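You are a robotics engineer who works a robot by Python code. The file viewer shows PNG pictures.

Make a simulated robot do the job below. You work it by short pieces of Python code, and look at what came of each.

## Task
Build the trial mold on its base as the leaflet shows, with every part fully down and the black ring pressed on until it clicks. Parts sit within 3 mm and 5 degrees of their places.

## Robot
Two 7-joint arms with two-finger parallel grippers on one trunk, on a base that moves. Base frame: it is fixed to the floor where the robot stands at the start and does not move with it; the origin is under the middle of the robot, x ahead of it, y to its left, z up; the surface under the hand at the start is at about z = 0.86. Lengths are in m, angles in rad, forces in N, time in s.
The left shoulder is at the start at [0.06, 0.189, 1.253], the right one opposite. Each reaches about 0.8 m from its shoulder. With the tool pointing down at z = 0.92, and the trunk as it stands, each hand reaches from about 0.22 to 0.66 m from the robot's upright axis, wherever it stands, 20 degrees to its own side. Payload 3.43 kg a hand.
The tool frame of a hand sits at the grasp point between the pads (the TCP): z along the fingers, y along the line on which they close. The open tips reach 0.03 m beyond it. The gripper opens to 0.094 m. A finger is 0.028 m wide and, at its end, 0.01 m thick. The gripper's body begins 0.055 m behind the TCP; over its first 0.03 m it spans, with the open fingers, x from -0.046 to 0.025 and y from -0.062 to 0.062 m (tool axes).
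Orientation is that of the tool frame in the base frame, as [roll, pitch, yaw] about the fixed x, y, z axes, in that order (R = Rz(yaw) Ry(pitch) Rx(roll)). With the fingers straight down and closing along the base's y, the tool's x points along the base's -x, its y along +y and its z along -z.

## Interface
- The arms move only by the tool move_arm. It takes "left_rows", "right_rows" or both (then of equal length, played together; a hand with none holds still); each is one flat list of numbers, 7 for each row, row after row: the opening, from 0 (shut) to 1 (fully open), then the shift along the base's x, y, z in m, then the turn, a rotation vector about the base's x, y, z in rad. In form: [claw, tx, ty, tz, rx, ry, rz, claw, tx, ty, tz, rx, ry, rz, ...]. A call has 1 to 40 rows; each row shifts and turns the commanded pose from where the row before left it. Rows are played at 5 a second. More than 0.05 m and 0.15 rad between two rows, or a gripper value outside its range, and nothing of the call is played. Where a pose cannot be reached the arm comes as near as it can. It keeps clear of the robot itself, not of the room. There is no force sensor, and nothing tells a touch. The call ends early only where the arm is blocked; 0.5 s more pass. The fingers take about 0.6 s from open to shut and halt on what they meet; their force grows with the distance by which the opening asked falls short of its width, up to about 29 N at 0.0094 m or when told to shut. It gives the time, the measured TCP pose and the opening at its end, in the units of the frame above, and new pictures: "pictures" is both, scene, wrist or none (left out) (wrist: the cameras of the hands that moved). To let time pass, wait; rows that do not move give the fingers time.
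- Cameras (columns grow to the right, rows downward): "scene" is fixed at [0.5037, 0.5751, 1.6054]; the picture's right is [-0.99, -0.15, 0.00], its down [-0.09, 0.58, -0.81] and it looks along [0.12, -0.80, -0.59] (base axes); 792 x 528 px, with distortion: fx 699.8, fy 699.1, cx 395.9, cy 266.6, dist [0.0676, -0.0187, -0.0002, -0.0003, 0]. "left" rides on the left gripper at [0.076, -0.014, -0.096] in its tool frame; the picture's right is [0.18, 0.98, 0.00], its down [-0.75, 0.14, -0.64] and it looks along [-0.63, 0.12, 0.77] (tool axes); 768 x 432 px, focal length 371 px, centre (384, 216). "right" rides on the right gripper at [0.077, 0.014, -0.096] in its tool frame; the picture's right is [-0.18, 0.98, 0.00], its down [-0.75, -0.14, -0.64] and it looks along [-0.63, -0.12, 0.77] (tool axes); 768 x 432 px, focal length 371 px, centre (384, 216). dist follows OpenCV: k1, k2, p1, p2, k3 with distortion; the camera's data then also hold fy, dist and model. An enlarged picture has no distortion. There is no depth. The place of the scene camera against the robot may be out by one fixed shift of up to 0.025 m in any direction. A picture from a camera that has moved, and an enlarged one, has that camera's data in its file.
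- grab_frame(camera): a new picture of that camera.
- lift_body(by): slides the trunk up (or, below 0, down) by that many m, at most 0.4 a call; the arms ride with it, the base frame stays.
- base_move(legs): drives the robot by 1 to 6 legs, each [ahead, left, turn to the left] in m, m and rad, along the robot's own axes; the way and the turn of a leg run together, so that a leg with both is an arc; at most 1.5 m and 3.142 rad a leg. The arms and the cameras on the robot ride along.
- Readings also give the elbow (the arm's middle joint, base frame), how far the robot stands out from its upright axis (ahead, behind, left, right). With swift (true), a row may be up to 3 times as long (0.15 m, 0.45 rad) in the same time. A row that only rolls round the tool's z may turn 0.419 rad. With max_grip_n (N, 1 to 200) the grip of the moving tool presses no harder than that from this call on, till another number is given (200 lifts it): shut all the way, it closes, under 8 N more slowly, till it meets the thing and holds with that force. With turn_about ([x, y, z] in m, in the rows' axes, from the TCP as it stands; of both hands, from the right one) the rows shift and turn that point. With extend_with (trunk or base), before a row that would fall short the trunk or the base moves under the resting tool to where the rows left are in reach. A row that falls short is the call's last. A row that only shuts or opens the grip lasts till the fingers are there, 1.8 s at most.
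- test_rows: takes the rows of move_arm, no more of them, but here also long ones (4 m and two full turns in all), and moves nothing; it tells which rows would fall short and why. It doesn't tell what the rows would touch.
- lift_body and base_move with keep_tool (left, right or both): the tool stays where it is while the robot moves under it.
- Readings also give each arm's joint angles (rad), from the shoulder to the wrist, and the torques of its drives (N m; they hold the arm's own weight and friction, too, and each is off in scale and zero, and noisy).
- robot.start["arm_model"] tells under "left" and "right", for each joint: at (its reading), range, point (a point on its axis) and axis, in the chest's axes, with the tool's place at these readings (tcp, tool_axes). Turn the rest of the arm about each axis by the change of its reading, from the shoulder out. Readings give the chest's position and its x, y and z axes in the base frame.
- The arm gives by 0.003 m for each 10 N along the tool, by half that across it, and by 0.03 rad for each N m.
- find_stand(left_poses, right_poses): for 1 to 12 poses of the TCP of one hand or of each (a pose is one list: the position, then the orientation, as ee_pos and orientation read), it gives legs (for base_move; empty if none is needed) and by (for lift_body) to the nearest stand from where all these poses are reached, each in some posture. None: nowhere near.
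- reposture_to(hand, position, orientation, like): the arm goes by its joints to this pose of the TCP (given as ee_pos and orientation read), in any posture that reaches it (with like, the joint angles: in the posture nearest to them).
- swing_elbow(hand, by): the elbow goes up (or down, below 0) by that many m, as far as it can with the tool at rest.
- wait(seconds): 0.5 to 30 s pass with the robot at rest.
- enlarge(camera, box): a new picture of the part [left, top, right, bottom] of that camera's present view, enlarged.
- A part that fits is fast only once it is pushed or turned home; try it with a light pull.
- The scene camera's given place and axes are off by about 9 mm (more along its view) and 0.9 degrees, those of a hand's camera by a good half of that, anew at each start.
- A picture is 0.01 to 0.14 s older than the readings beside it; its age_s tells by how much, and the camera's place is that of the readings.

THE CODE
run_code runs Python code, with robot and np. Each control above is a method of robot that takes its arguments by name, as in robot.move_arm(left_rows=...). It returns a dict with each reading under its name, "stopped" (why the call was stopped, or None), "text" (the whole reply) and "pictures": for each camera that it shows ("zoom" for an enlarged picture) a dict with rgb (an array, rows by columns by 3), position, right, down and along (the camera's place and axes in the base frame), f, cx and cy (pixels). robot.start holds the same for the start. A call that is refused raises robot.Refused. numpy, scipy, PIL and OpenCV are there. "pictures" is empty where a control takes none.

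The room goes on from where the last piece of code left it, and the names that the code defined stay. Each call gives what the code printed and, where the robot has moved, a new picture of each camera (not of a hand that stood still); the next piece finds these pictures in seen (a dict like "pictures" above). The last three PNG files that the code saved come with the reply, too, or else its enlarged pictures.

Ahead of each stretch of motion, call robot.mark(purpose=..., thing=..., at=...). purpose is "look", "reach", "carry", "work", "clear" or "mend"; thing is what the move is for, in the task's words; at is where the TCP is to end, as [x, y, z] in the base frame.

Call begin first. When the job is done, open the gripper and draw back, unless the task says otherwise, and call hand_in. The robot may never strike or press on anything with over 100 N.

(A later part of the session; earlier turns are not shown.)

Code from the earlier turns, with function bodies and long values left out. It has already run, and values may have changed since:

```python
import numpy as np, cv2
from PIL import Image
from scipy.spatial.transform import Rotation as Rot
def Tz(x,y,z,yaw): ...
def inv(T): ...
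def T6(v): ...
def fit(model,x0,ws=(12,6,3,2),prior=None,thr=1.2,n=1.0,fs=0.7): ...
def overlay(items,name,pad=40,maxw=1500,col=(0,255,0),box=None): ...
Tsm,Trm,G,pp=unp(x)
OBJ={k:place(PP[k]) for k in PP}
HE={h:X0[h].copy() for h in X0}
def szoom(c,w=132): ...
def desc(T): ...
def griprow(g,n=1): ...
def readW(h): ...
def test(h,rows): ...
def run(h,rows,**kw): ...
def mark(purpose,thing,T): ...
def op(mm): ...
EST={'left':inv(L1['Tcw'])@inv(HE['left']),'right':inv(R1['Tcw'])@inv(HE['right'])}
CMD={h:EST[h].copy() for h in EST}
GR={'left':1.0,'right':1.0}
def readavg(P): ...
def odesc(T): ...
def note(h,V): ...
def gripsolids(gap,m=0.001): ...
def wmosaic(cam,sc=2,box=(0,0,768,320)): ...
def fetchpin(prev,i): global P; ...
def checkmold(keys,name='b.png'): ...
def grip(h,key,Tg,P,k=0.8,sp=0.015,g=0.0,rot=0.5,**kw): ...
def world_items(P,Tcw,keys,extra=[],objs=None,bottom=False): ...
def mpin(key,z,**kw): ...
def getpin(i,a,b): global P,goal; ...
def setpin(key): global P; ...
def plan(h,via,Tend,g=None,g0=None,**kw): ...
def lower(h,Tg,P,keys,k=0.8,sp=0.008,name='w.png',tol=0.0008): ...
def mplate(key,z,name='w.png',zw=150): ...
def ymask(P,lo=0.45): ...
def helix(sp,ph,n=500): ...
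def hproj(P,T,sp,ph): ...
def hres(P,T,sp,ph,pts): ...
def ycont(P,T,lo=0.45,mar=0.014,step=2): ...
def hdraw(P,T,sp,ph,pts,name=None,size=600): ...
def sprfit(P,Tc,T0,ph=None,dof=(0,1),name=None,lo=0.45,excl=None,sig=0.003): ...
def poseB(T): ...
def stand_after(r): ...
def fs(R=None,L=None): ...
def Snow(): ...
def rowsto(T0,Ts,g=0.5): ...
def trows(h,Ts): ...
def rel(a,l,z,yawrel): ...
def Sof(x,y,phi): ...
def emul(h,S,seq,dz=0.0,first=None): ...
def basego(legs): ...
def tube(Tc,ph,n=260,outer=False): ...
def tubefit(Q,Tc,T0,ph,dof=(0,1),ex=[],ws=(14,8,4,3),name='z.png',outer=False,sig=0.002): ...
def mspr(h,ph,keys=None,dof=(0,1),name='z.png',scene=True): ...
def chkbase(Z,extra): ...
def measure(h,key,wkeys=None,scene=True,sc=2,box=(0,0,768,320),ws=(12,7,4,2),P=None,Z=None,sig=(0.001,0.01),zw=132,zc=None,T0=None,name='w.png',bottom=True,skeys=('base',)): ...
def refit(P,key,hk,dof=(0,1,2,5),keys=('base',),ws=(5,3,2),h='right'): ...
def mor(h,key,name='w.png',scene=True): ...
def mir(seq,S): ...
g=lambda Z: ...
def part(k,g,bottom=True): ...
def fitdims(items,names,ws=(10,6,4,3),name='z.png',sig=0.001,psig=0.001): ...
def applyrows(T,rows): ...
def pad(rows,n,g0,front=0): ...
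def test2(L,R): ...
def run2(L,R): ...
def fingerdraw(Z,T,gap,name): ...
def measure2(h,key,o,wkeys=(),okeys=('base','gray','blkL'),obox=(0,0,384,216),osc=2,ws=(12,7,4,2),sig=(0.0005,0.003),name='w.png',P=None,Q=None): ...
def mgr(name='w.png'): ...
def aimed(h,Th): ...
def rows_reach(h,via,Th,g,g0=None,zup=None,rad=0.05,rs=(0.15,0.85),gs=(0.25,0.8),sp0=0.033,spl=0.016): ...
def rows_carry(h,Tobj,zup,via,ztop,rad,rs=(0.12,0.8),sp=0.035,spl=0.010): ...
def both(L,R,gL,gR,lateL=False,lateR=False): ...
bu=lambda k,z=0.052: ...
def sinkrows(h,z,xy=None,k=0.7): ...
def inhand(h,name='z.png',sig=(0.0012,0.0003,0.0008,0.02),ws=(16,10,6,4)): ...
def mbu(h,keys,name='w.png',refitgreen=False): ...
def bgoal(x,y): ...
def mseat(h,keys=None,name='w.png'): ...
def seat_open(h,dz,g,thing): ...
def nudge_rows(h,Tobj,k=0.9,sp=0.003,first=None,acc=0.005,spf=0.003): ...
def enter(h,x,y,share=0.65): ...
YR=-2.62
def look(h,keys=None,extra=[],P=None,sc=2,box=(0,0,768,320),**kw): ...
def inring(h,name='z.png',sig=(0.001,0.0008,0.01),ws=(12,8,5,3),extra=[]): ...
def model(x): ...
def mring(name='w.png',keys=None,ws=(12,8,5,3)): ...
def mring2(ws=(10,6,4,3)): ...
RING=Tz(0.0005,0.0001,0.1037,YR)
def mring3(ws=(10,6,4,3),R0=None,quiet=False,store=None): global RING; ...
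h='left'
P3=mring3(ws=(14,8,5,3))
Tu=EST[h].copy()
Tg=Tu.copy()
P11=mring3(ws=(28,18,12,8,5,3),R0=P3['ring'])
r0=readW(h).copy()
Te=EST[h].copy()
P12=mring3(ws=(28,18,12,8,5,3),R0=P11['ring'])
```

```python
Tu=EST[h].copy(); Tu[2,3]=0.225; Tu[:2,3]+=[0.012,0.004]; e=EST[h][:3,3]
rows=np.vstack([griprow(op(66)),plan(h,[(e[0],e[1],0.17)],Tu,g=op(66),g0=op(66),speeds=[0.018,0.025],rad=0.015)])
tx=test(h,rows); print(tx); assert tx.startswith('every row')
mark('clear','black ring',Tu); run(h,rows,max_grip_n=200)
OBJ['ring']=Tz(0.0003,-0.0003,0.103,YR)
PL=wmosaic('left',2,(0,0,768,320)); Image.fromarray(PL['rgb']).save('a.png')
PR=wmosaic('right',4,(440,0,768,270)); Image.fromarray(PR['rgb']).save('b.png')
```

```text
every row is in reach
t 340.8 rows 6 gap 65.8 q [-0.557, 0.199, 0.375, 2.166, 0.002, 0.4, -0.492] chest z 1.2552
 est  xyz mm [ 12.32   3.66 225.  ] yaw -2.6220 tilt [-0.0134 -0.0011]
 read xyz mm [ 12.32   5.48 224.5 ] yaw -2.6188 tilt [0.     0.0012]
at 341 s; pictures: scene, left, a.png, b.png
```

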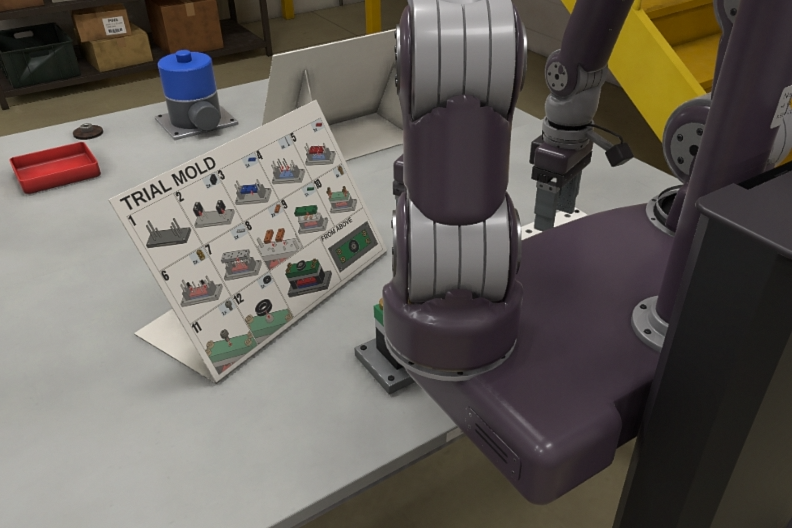

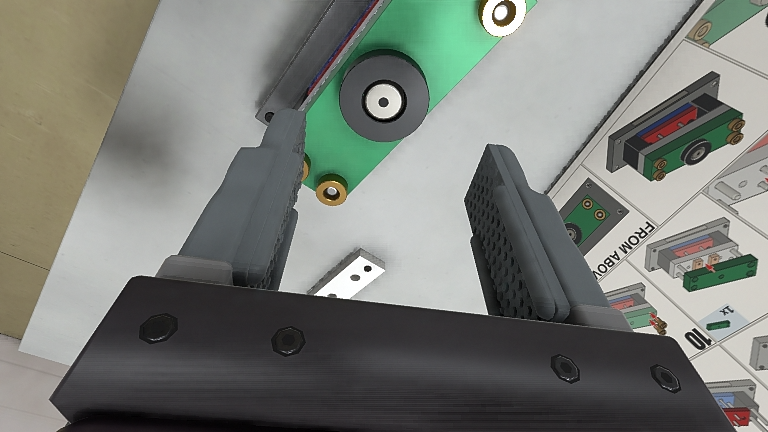

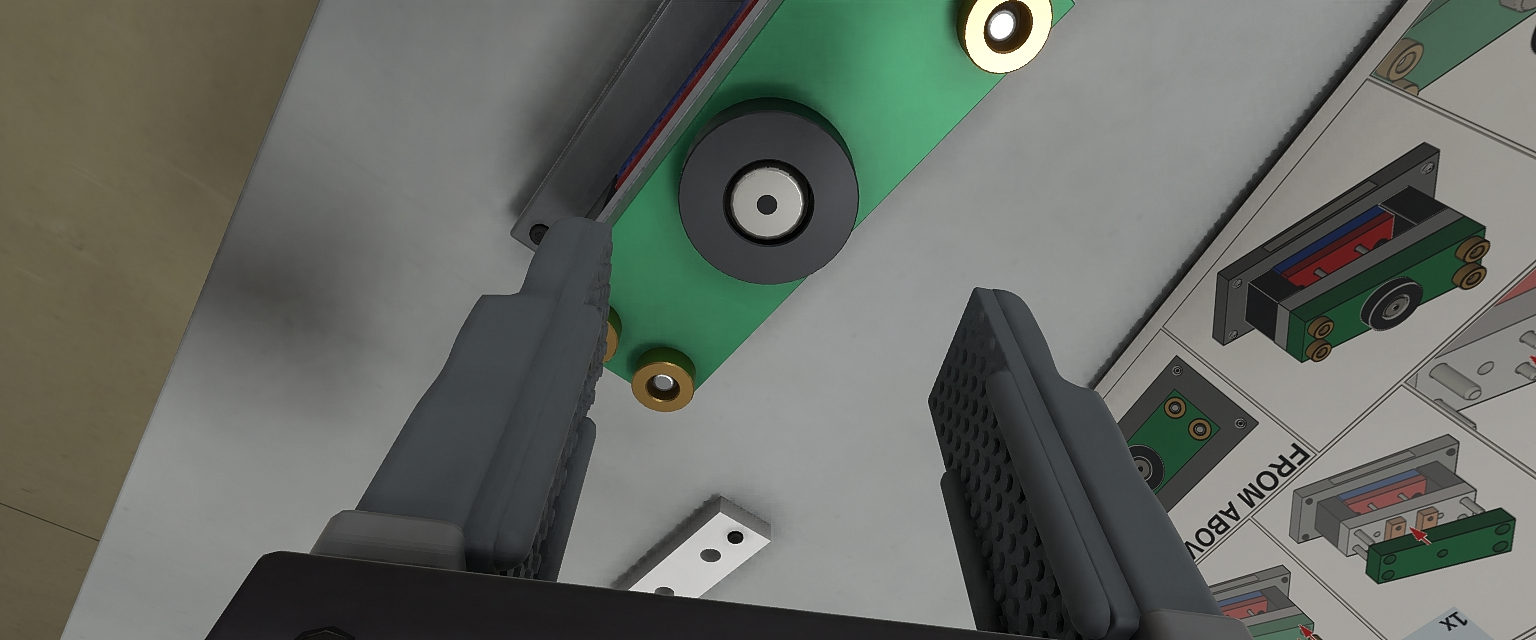

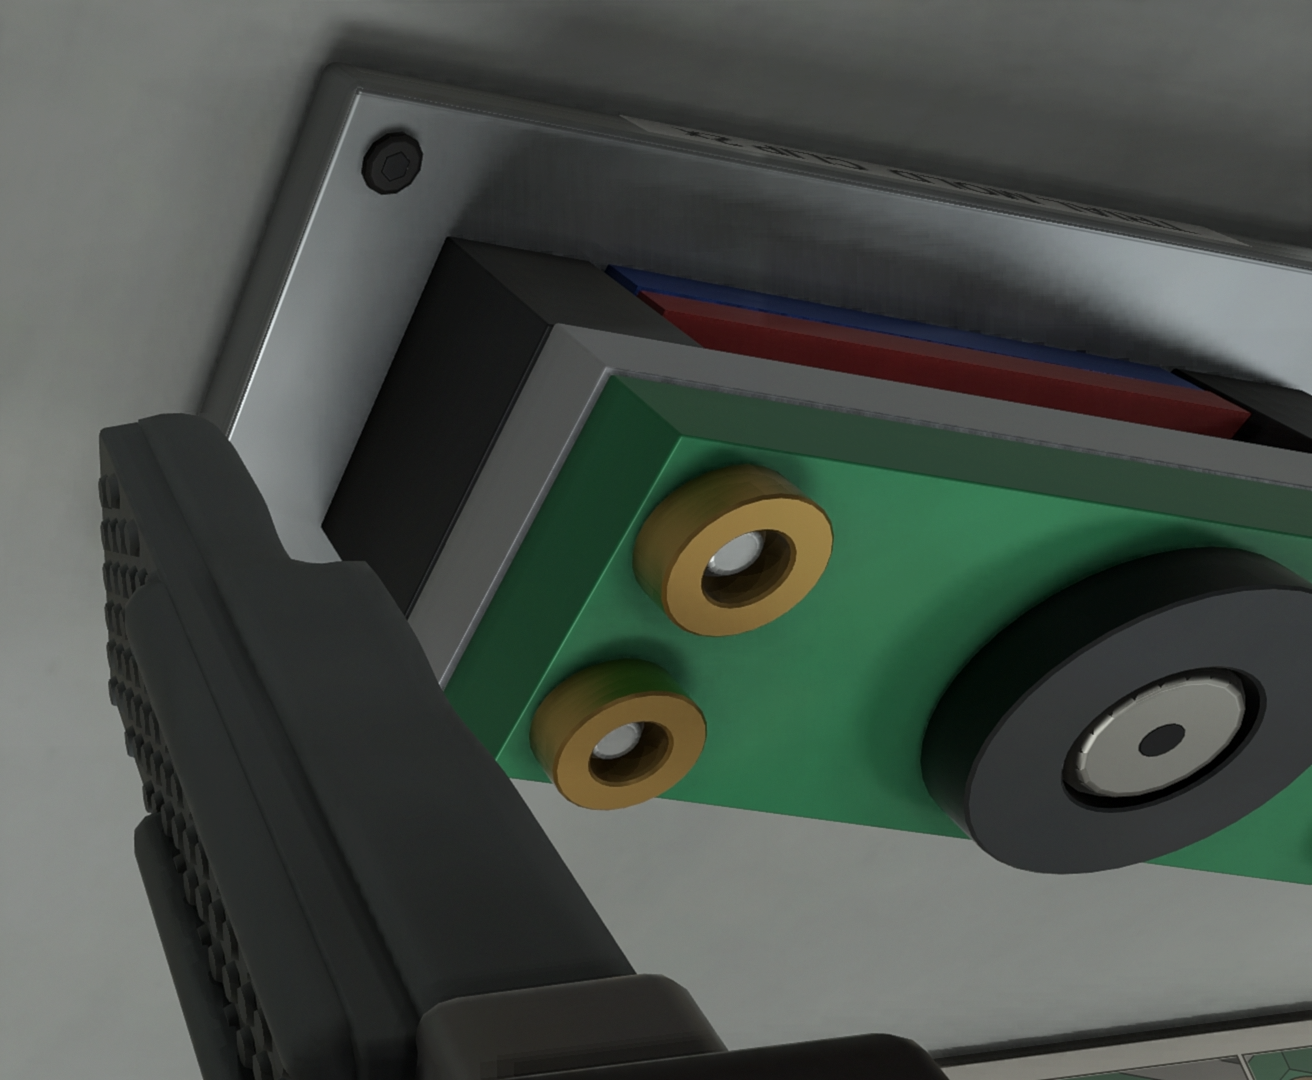

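```python
PL=wmosaic('left',4,(230,0,560,220)); PR=wmosaic('right',4,(440,0,768,270))
VL=readavg(PL); VR=readavg(PR)
for k in OBJ: print(k,odesc(OBJ[k]))
KS=['gray','green','sprue','ring','buR1','buR2','buL1','buL2']
near=[k for k in OBJ if np.hypot(*OBJ[k][:2,3])<0.1]
def model(x):
    O=dict(OBJ)
    for i,k in enumerate(KS):
        T=OBJ[k].copy(); T[:3,3]+=x[12+4*i:15+4*i]; T[:3,:3]=Rot.from_euler('z',x[15+4*i]).as_matrix()@T[:3,:3]; O[k]=T
    out=[]
    for P_,V_,h_,xx in ((PL,VL,'left',x[:6]),(PR,VR,'right',x[6:12])):
        T=V_@T6(xx); C=inv(T@HE[h_]); so=[(T,s) for s in gripsolids(P_['gap'],0.001)]+[(O[k],s) for k in near for s in part(k,G)[1]]
        for k in ['base','blkR']+KS:
            if k=='sprue': out.append((P_,C@O[k],part(k,G)[0][:2],[(C@T,s) for s in gripsolids(P_['gap'],0.001)]))
            else: out.append((P_,C@O[k],part(k,G)[0],[(C@a,s) for a,s in so]))
    return out
sg=np.r_[([.002]*3+[.005]*3)*2,[.001,.001,.001,.005]*len(KS)]
x,info=fit(model,np.zeros(len(sg)),ws=(16,10,6,4,3),prior=lambda x:x/sg*0.7)
print('med %.2f inl %.2f'%(info['med'],info['inl']),(x[:12]*1000).round(1))
for i,k in enumerate(KS): print(k,((OBJ[k][:3,3]+x[12+4*i:15+4*i])*1000).round(2),'dyaw %.4f'%x[15+4*i],(info['sd'][12+4*i:15+4*i]*1000).round(2))
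m=model(x); n=len(m)//2
overlay(m[:n],'a.png',box=(0,0,1320,880),maxw=1100); overlay(m[n:],'b.png',box=(0,0,1312,1080),maxw=1100)
```

```text
rack xyz mm [-329.8  -149.85    0.  ] yaw 0.0002 lean [0. 0.]
base xyz mm [0. 0. 0.] yaw 0.0000 lean [0. 0.]
blkL xyz mm [73.9   0.31 18.  ] yaw -1.5709 lean [0. 0.]
blkR xyz mm [-74.01   0.52  18.  ] yaw -1.5688 lean [0. 0.]
blue xyz mm [-0.04  0.05 18.  ] yaw -0.0067 lean [0. 0.]
pin0 xyz mm [ 21.73 -13.16  24.  ] yaw 0.0000 lean [0. 0.]
pin1 xyz mm [21.99 12.85 24.  ] yaw 0.0000 lean [0. 0.]
pin2 xyz mm [-22.24 -13.41  24.  ] yaw 0.0000 lean [0. 0.]
pin3 xyz mm [-21.9   12.68  24.  ] yaw 0.0000 lean [0. 0.]
red xyz mm [ 0.76 -0.14 30.  ] yaw 0.0004 lean [0. 0.]
spr1 xyz mm [-44.   0.  40.] yaw 0.0000 lean [0. 0.]
spr2 xyz mm [44.  0. 40.] yaw 0.0000 lean [0. 0.]
gray xyz mm [ 0.41  0.59 62.79] yaw 0.0013 lean [0. 0.]
orR xyz mm [-22.14   0.16  80.8 ] yaw -1.5728 lean [0. 0.]
orL xyz mm [21.6 -0.4 80.8] yaw -1.5708 lean [ 0. -0.]
green xyz mm [-0.1  -0.3  80.97] yaw 0.0012 lean [0. 0.]
buL2 xyz mm [ 74.5 -16.2  82.3] yaw 0.0000 lean [0. 0.]
buR1 xyz mm [-74.  -16.   82.8] yaw 0.0000 lean [0. 0.]
buL1 xyz mm [74.3 16.2 82.8] yaw 0.0000 lean [0. 0.]
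buR2 xyz mm [-74.   16.2  82.8] yaw 0.0000 lean [0. 0.]
sprue xyz mm [ 0.23  0.02 83.36] yaw 0.0000 lean [0. 0.]
ring xyz mm [  0.3  -0.3 103. ] yaw -2.6200 lean [ 0. -0.]
med 0.30 inl 0.85 [-1.   0.  -0.6  5.9  2.2  5.7  0.1 -1.2  1.6 -6.4  2.   2.2]
gray [-0.8   2.2  66.65] dyaw 0.0096 [0.66 0.23 0.99]
green [ 1.85 -0.5  79.9 ] dyaw -0.0004 [0.23 0.16 0.37]
sprue [ 1.21 -0.13 82.9 ] dyaw -0.0000 [0.23 0.17 0.38]
ring [  1.47  -0.48 102.64] dyaw 0.0000 [0.23 0.17 0.38]
buR1 [-73.73 -16.11  82.34] dyaw 0.0000 [0.24 0.14 0.38]
buR2 [-74.38  15.44  82.9 ] dyaw 0.0000 [0.23 0.13 0.37]
buL1 [74.3 16.2 82.8] dyaw 0.0000 [1.43 1.43 1.43]
buL2 [ 74.52 -16.75  82.53] dyaw 0.0000 [0.25 0.32 0.57]
at 341 s; pictures: a.png, b.png
```

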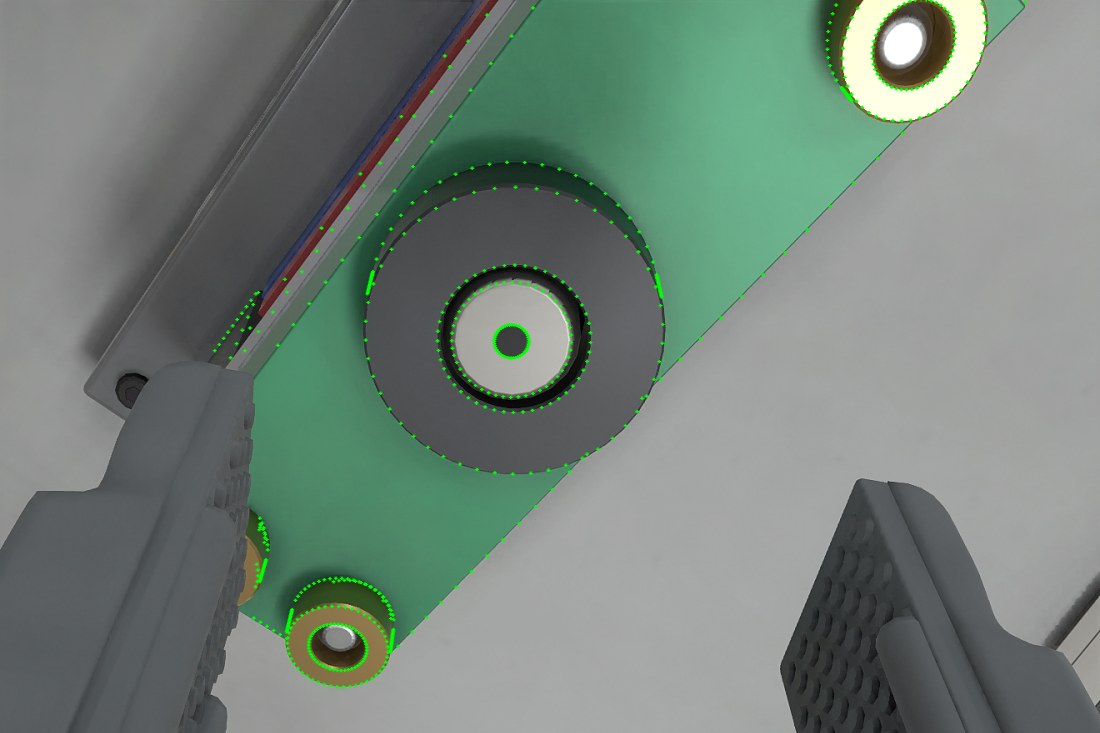

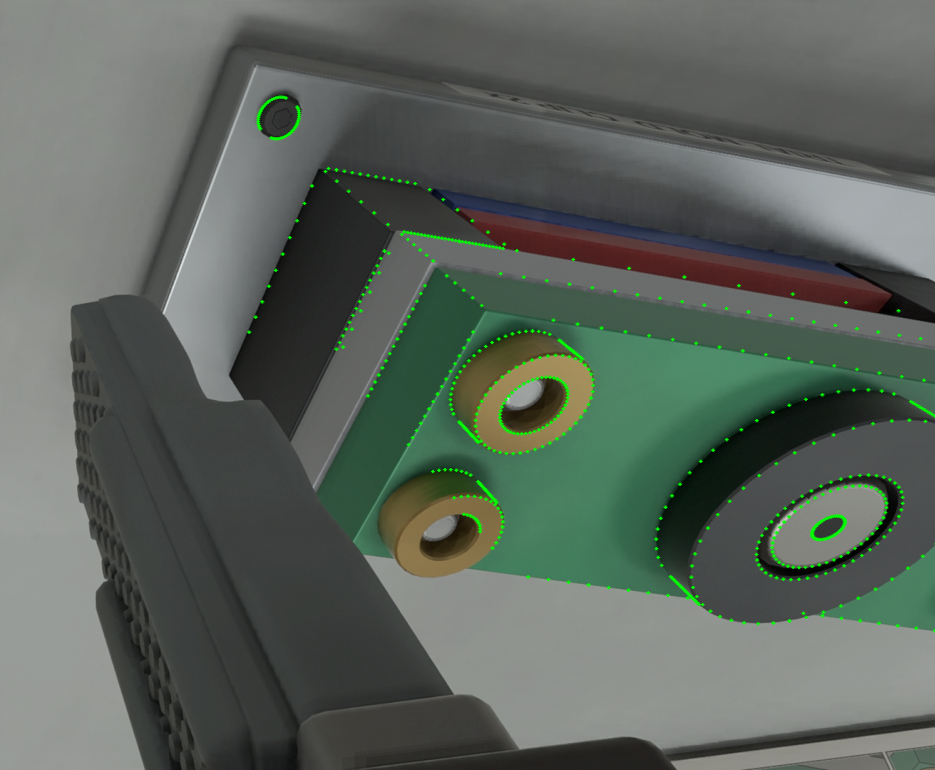

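```python
Tu=EST[h].copy(); Tu[:3,3]=[0.16,0.02,0.26]
rows=plan(h,[],Tu,speeds=[0.035]); tx=test(h,rows); print(tx); assert tx.startswith('every row')
mark('clear','black ring',Tu); run(h,rows)
PR2=wmosaic('right',4,(440,0,768,270)); Image.fromarray(PR2['rgb']).save('b.png')
```

```text
every row is in reach
t 342.6 rows 7 gap 65.8 q [-0.007, -0.045, 0.351, 2.377, 0.009, 0.459, -1.049] chest z 1.2555
 est  xyz mm [160.  20. 260.] yaw -2.6220 tilt [-0.0134 -0.0011]
 read xyz mm [160.98  21.24 263.3 ] yaw -2.6208 tilt [-0.0001  0.0034]
at 343 s; pictures: scene, left, b.png
```

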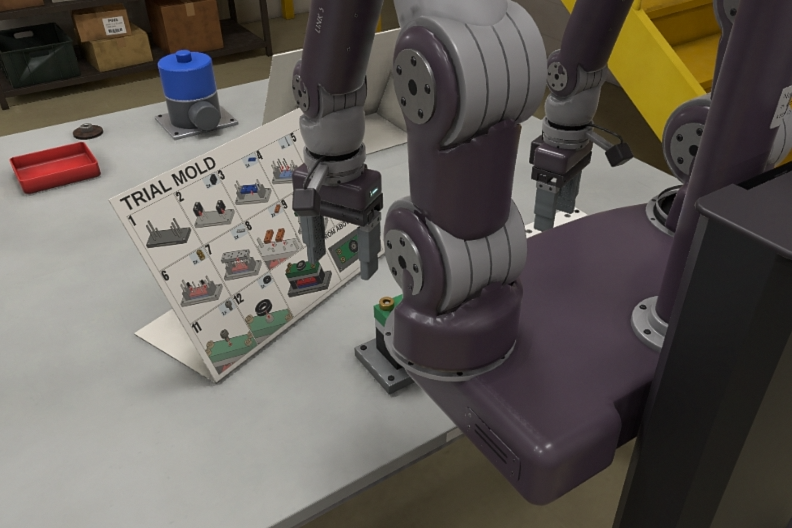

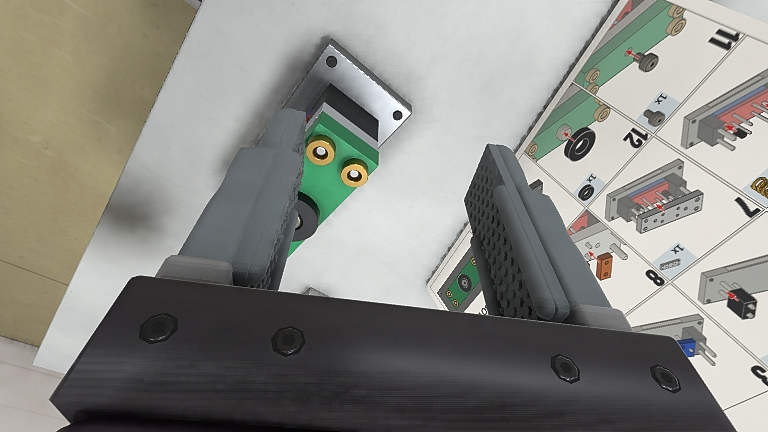

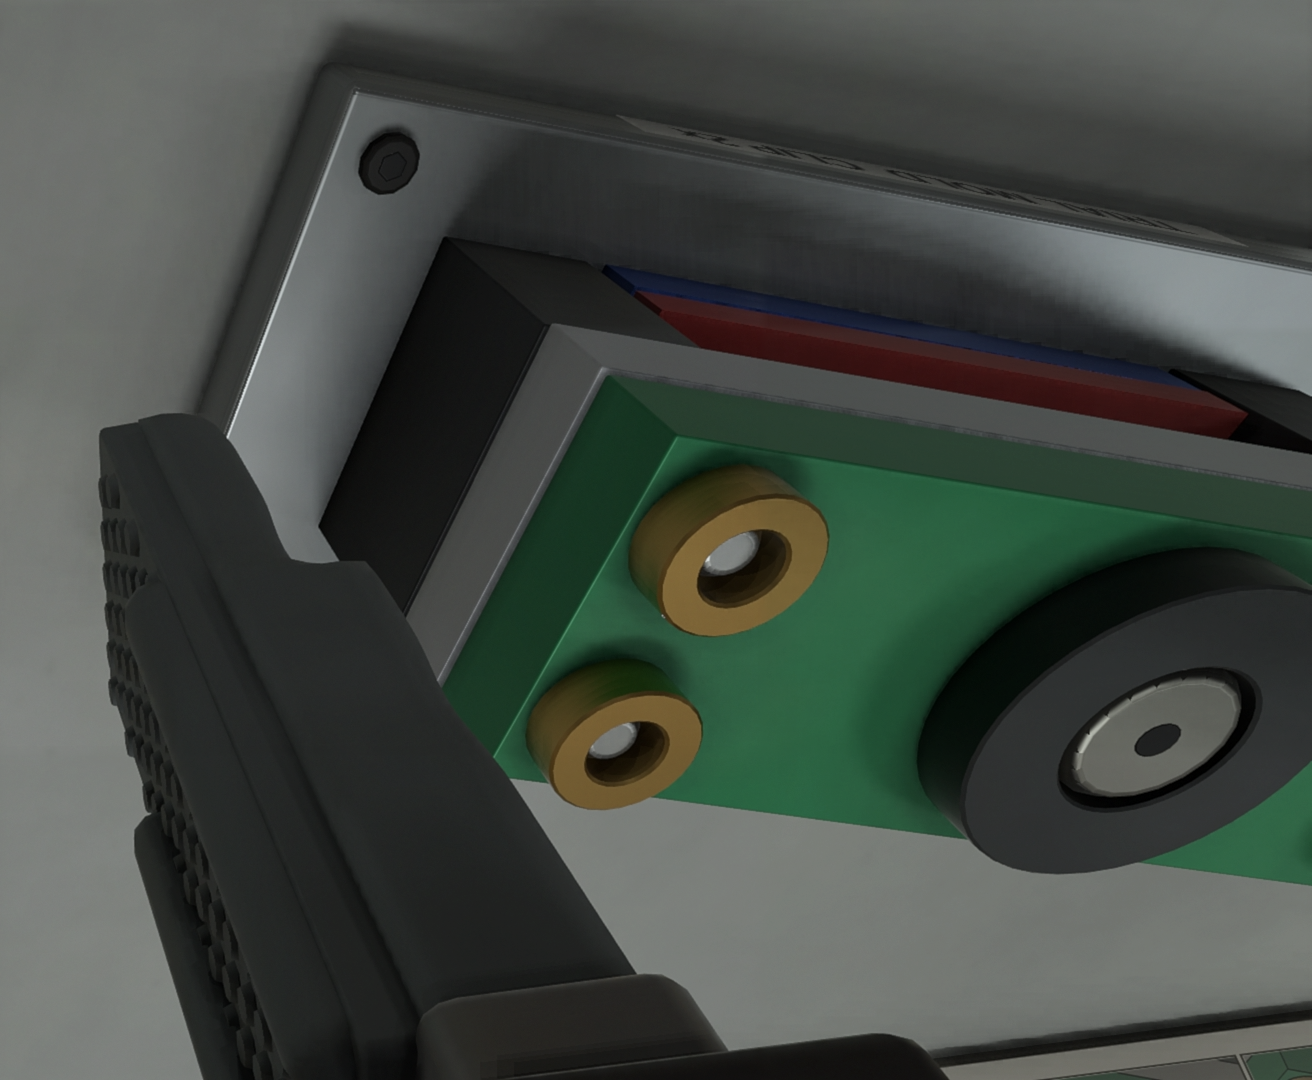

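```python
PL=wmosaic('left',5,(265,25,435,260)); Image.fromarray(PL['rgb']).save('a.png')
Z=szoom((385,335),132); Image.fromarray(Z['rgb']).save('b.png')
```

```text
at 343 s; pictures: a.png, b.png
```

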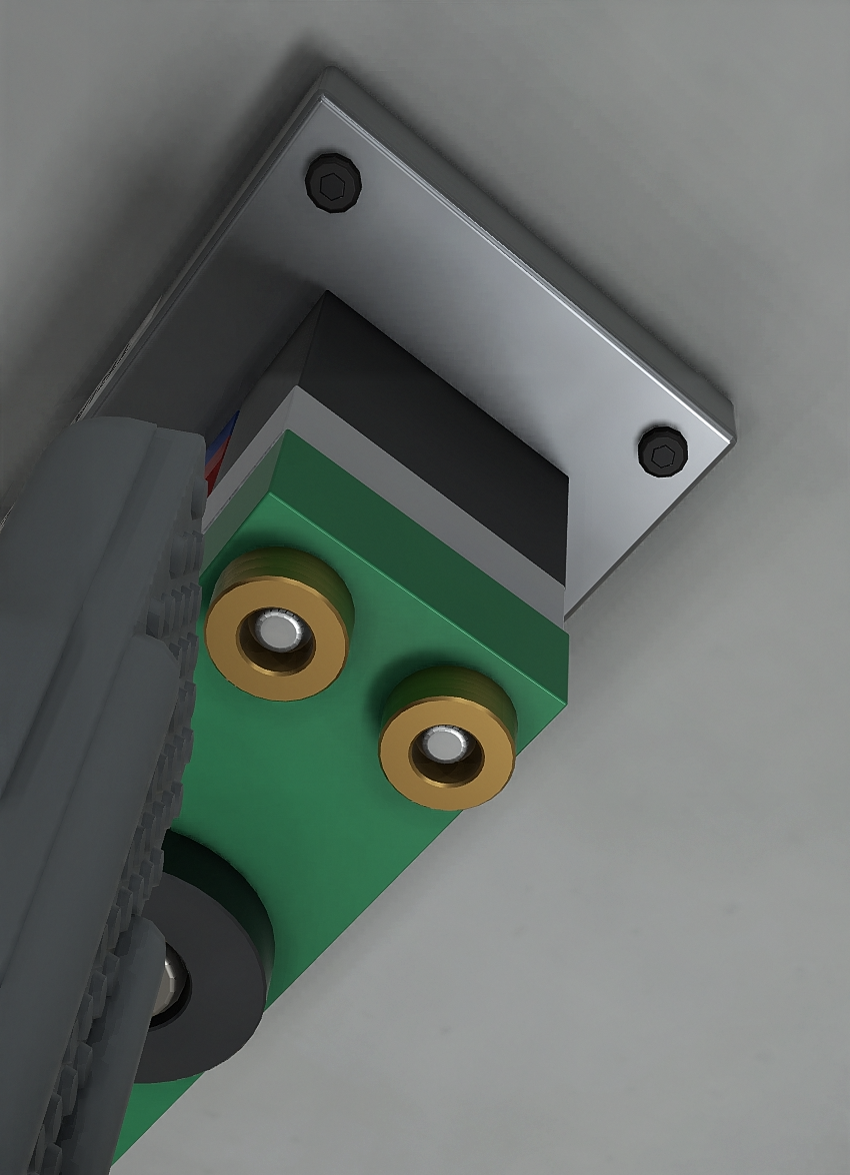

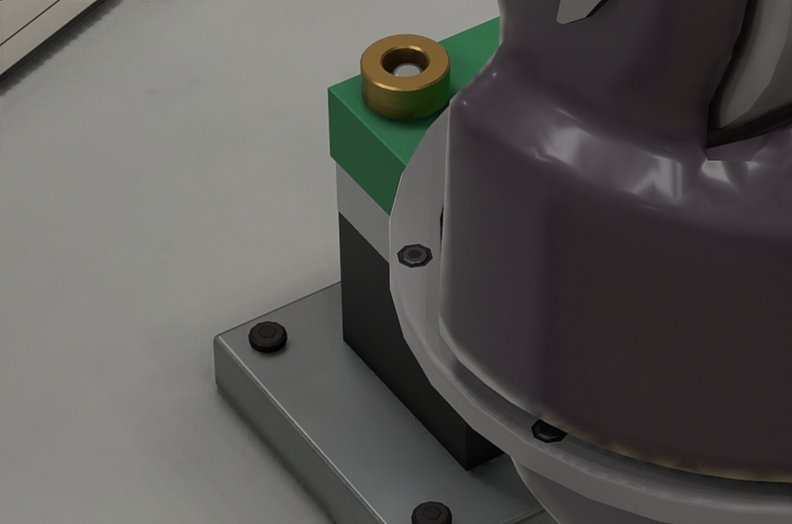

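Request:
hand_in()

```text
Handed in.
```

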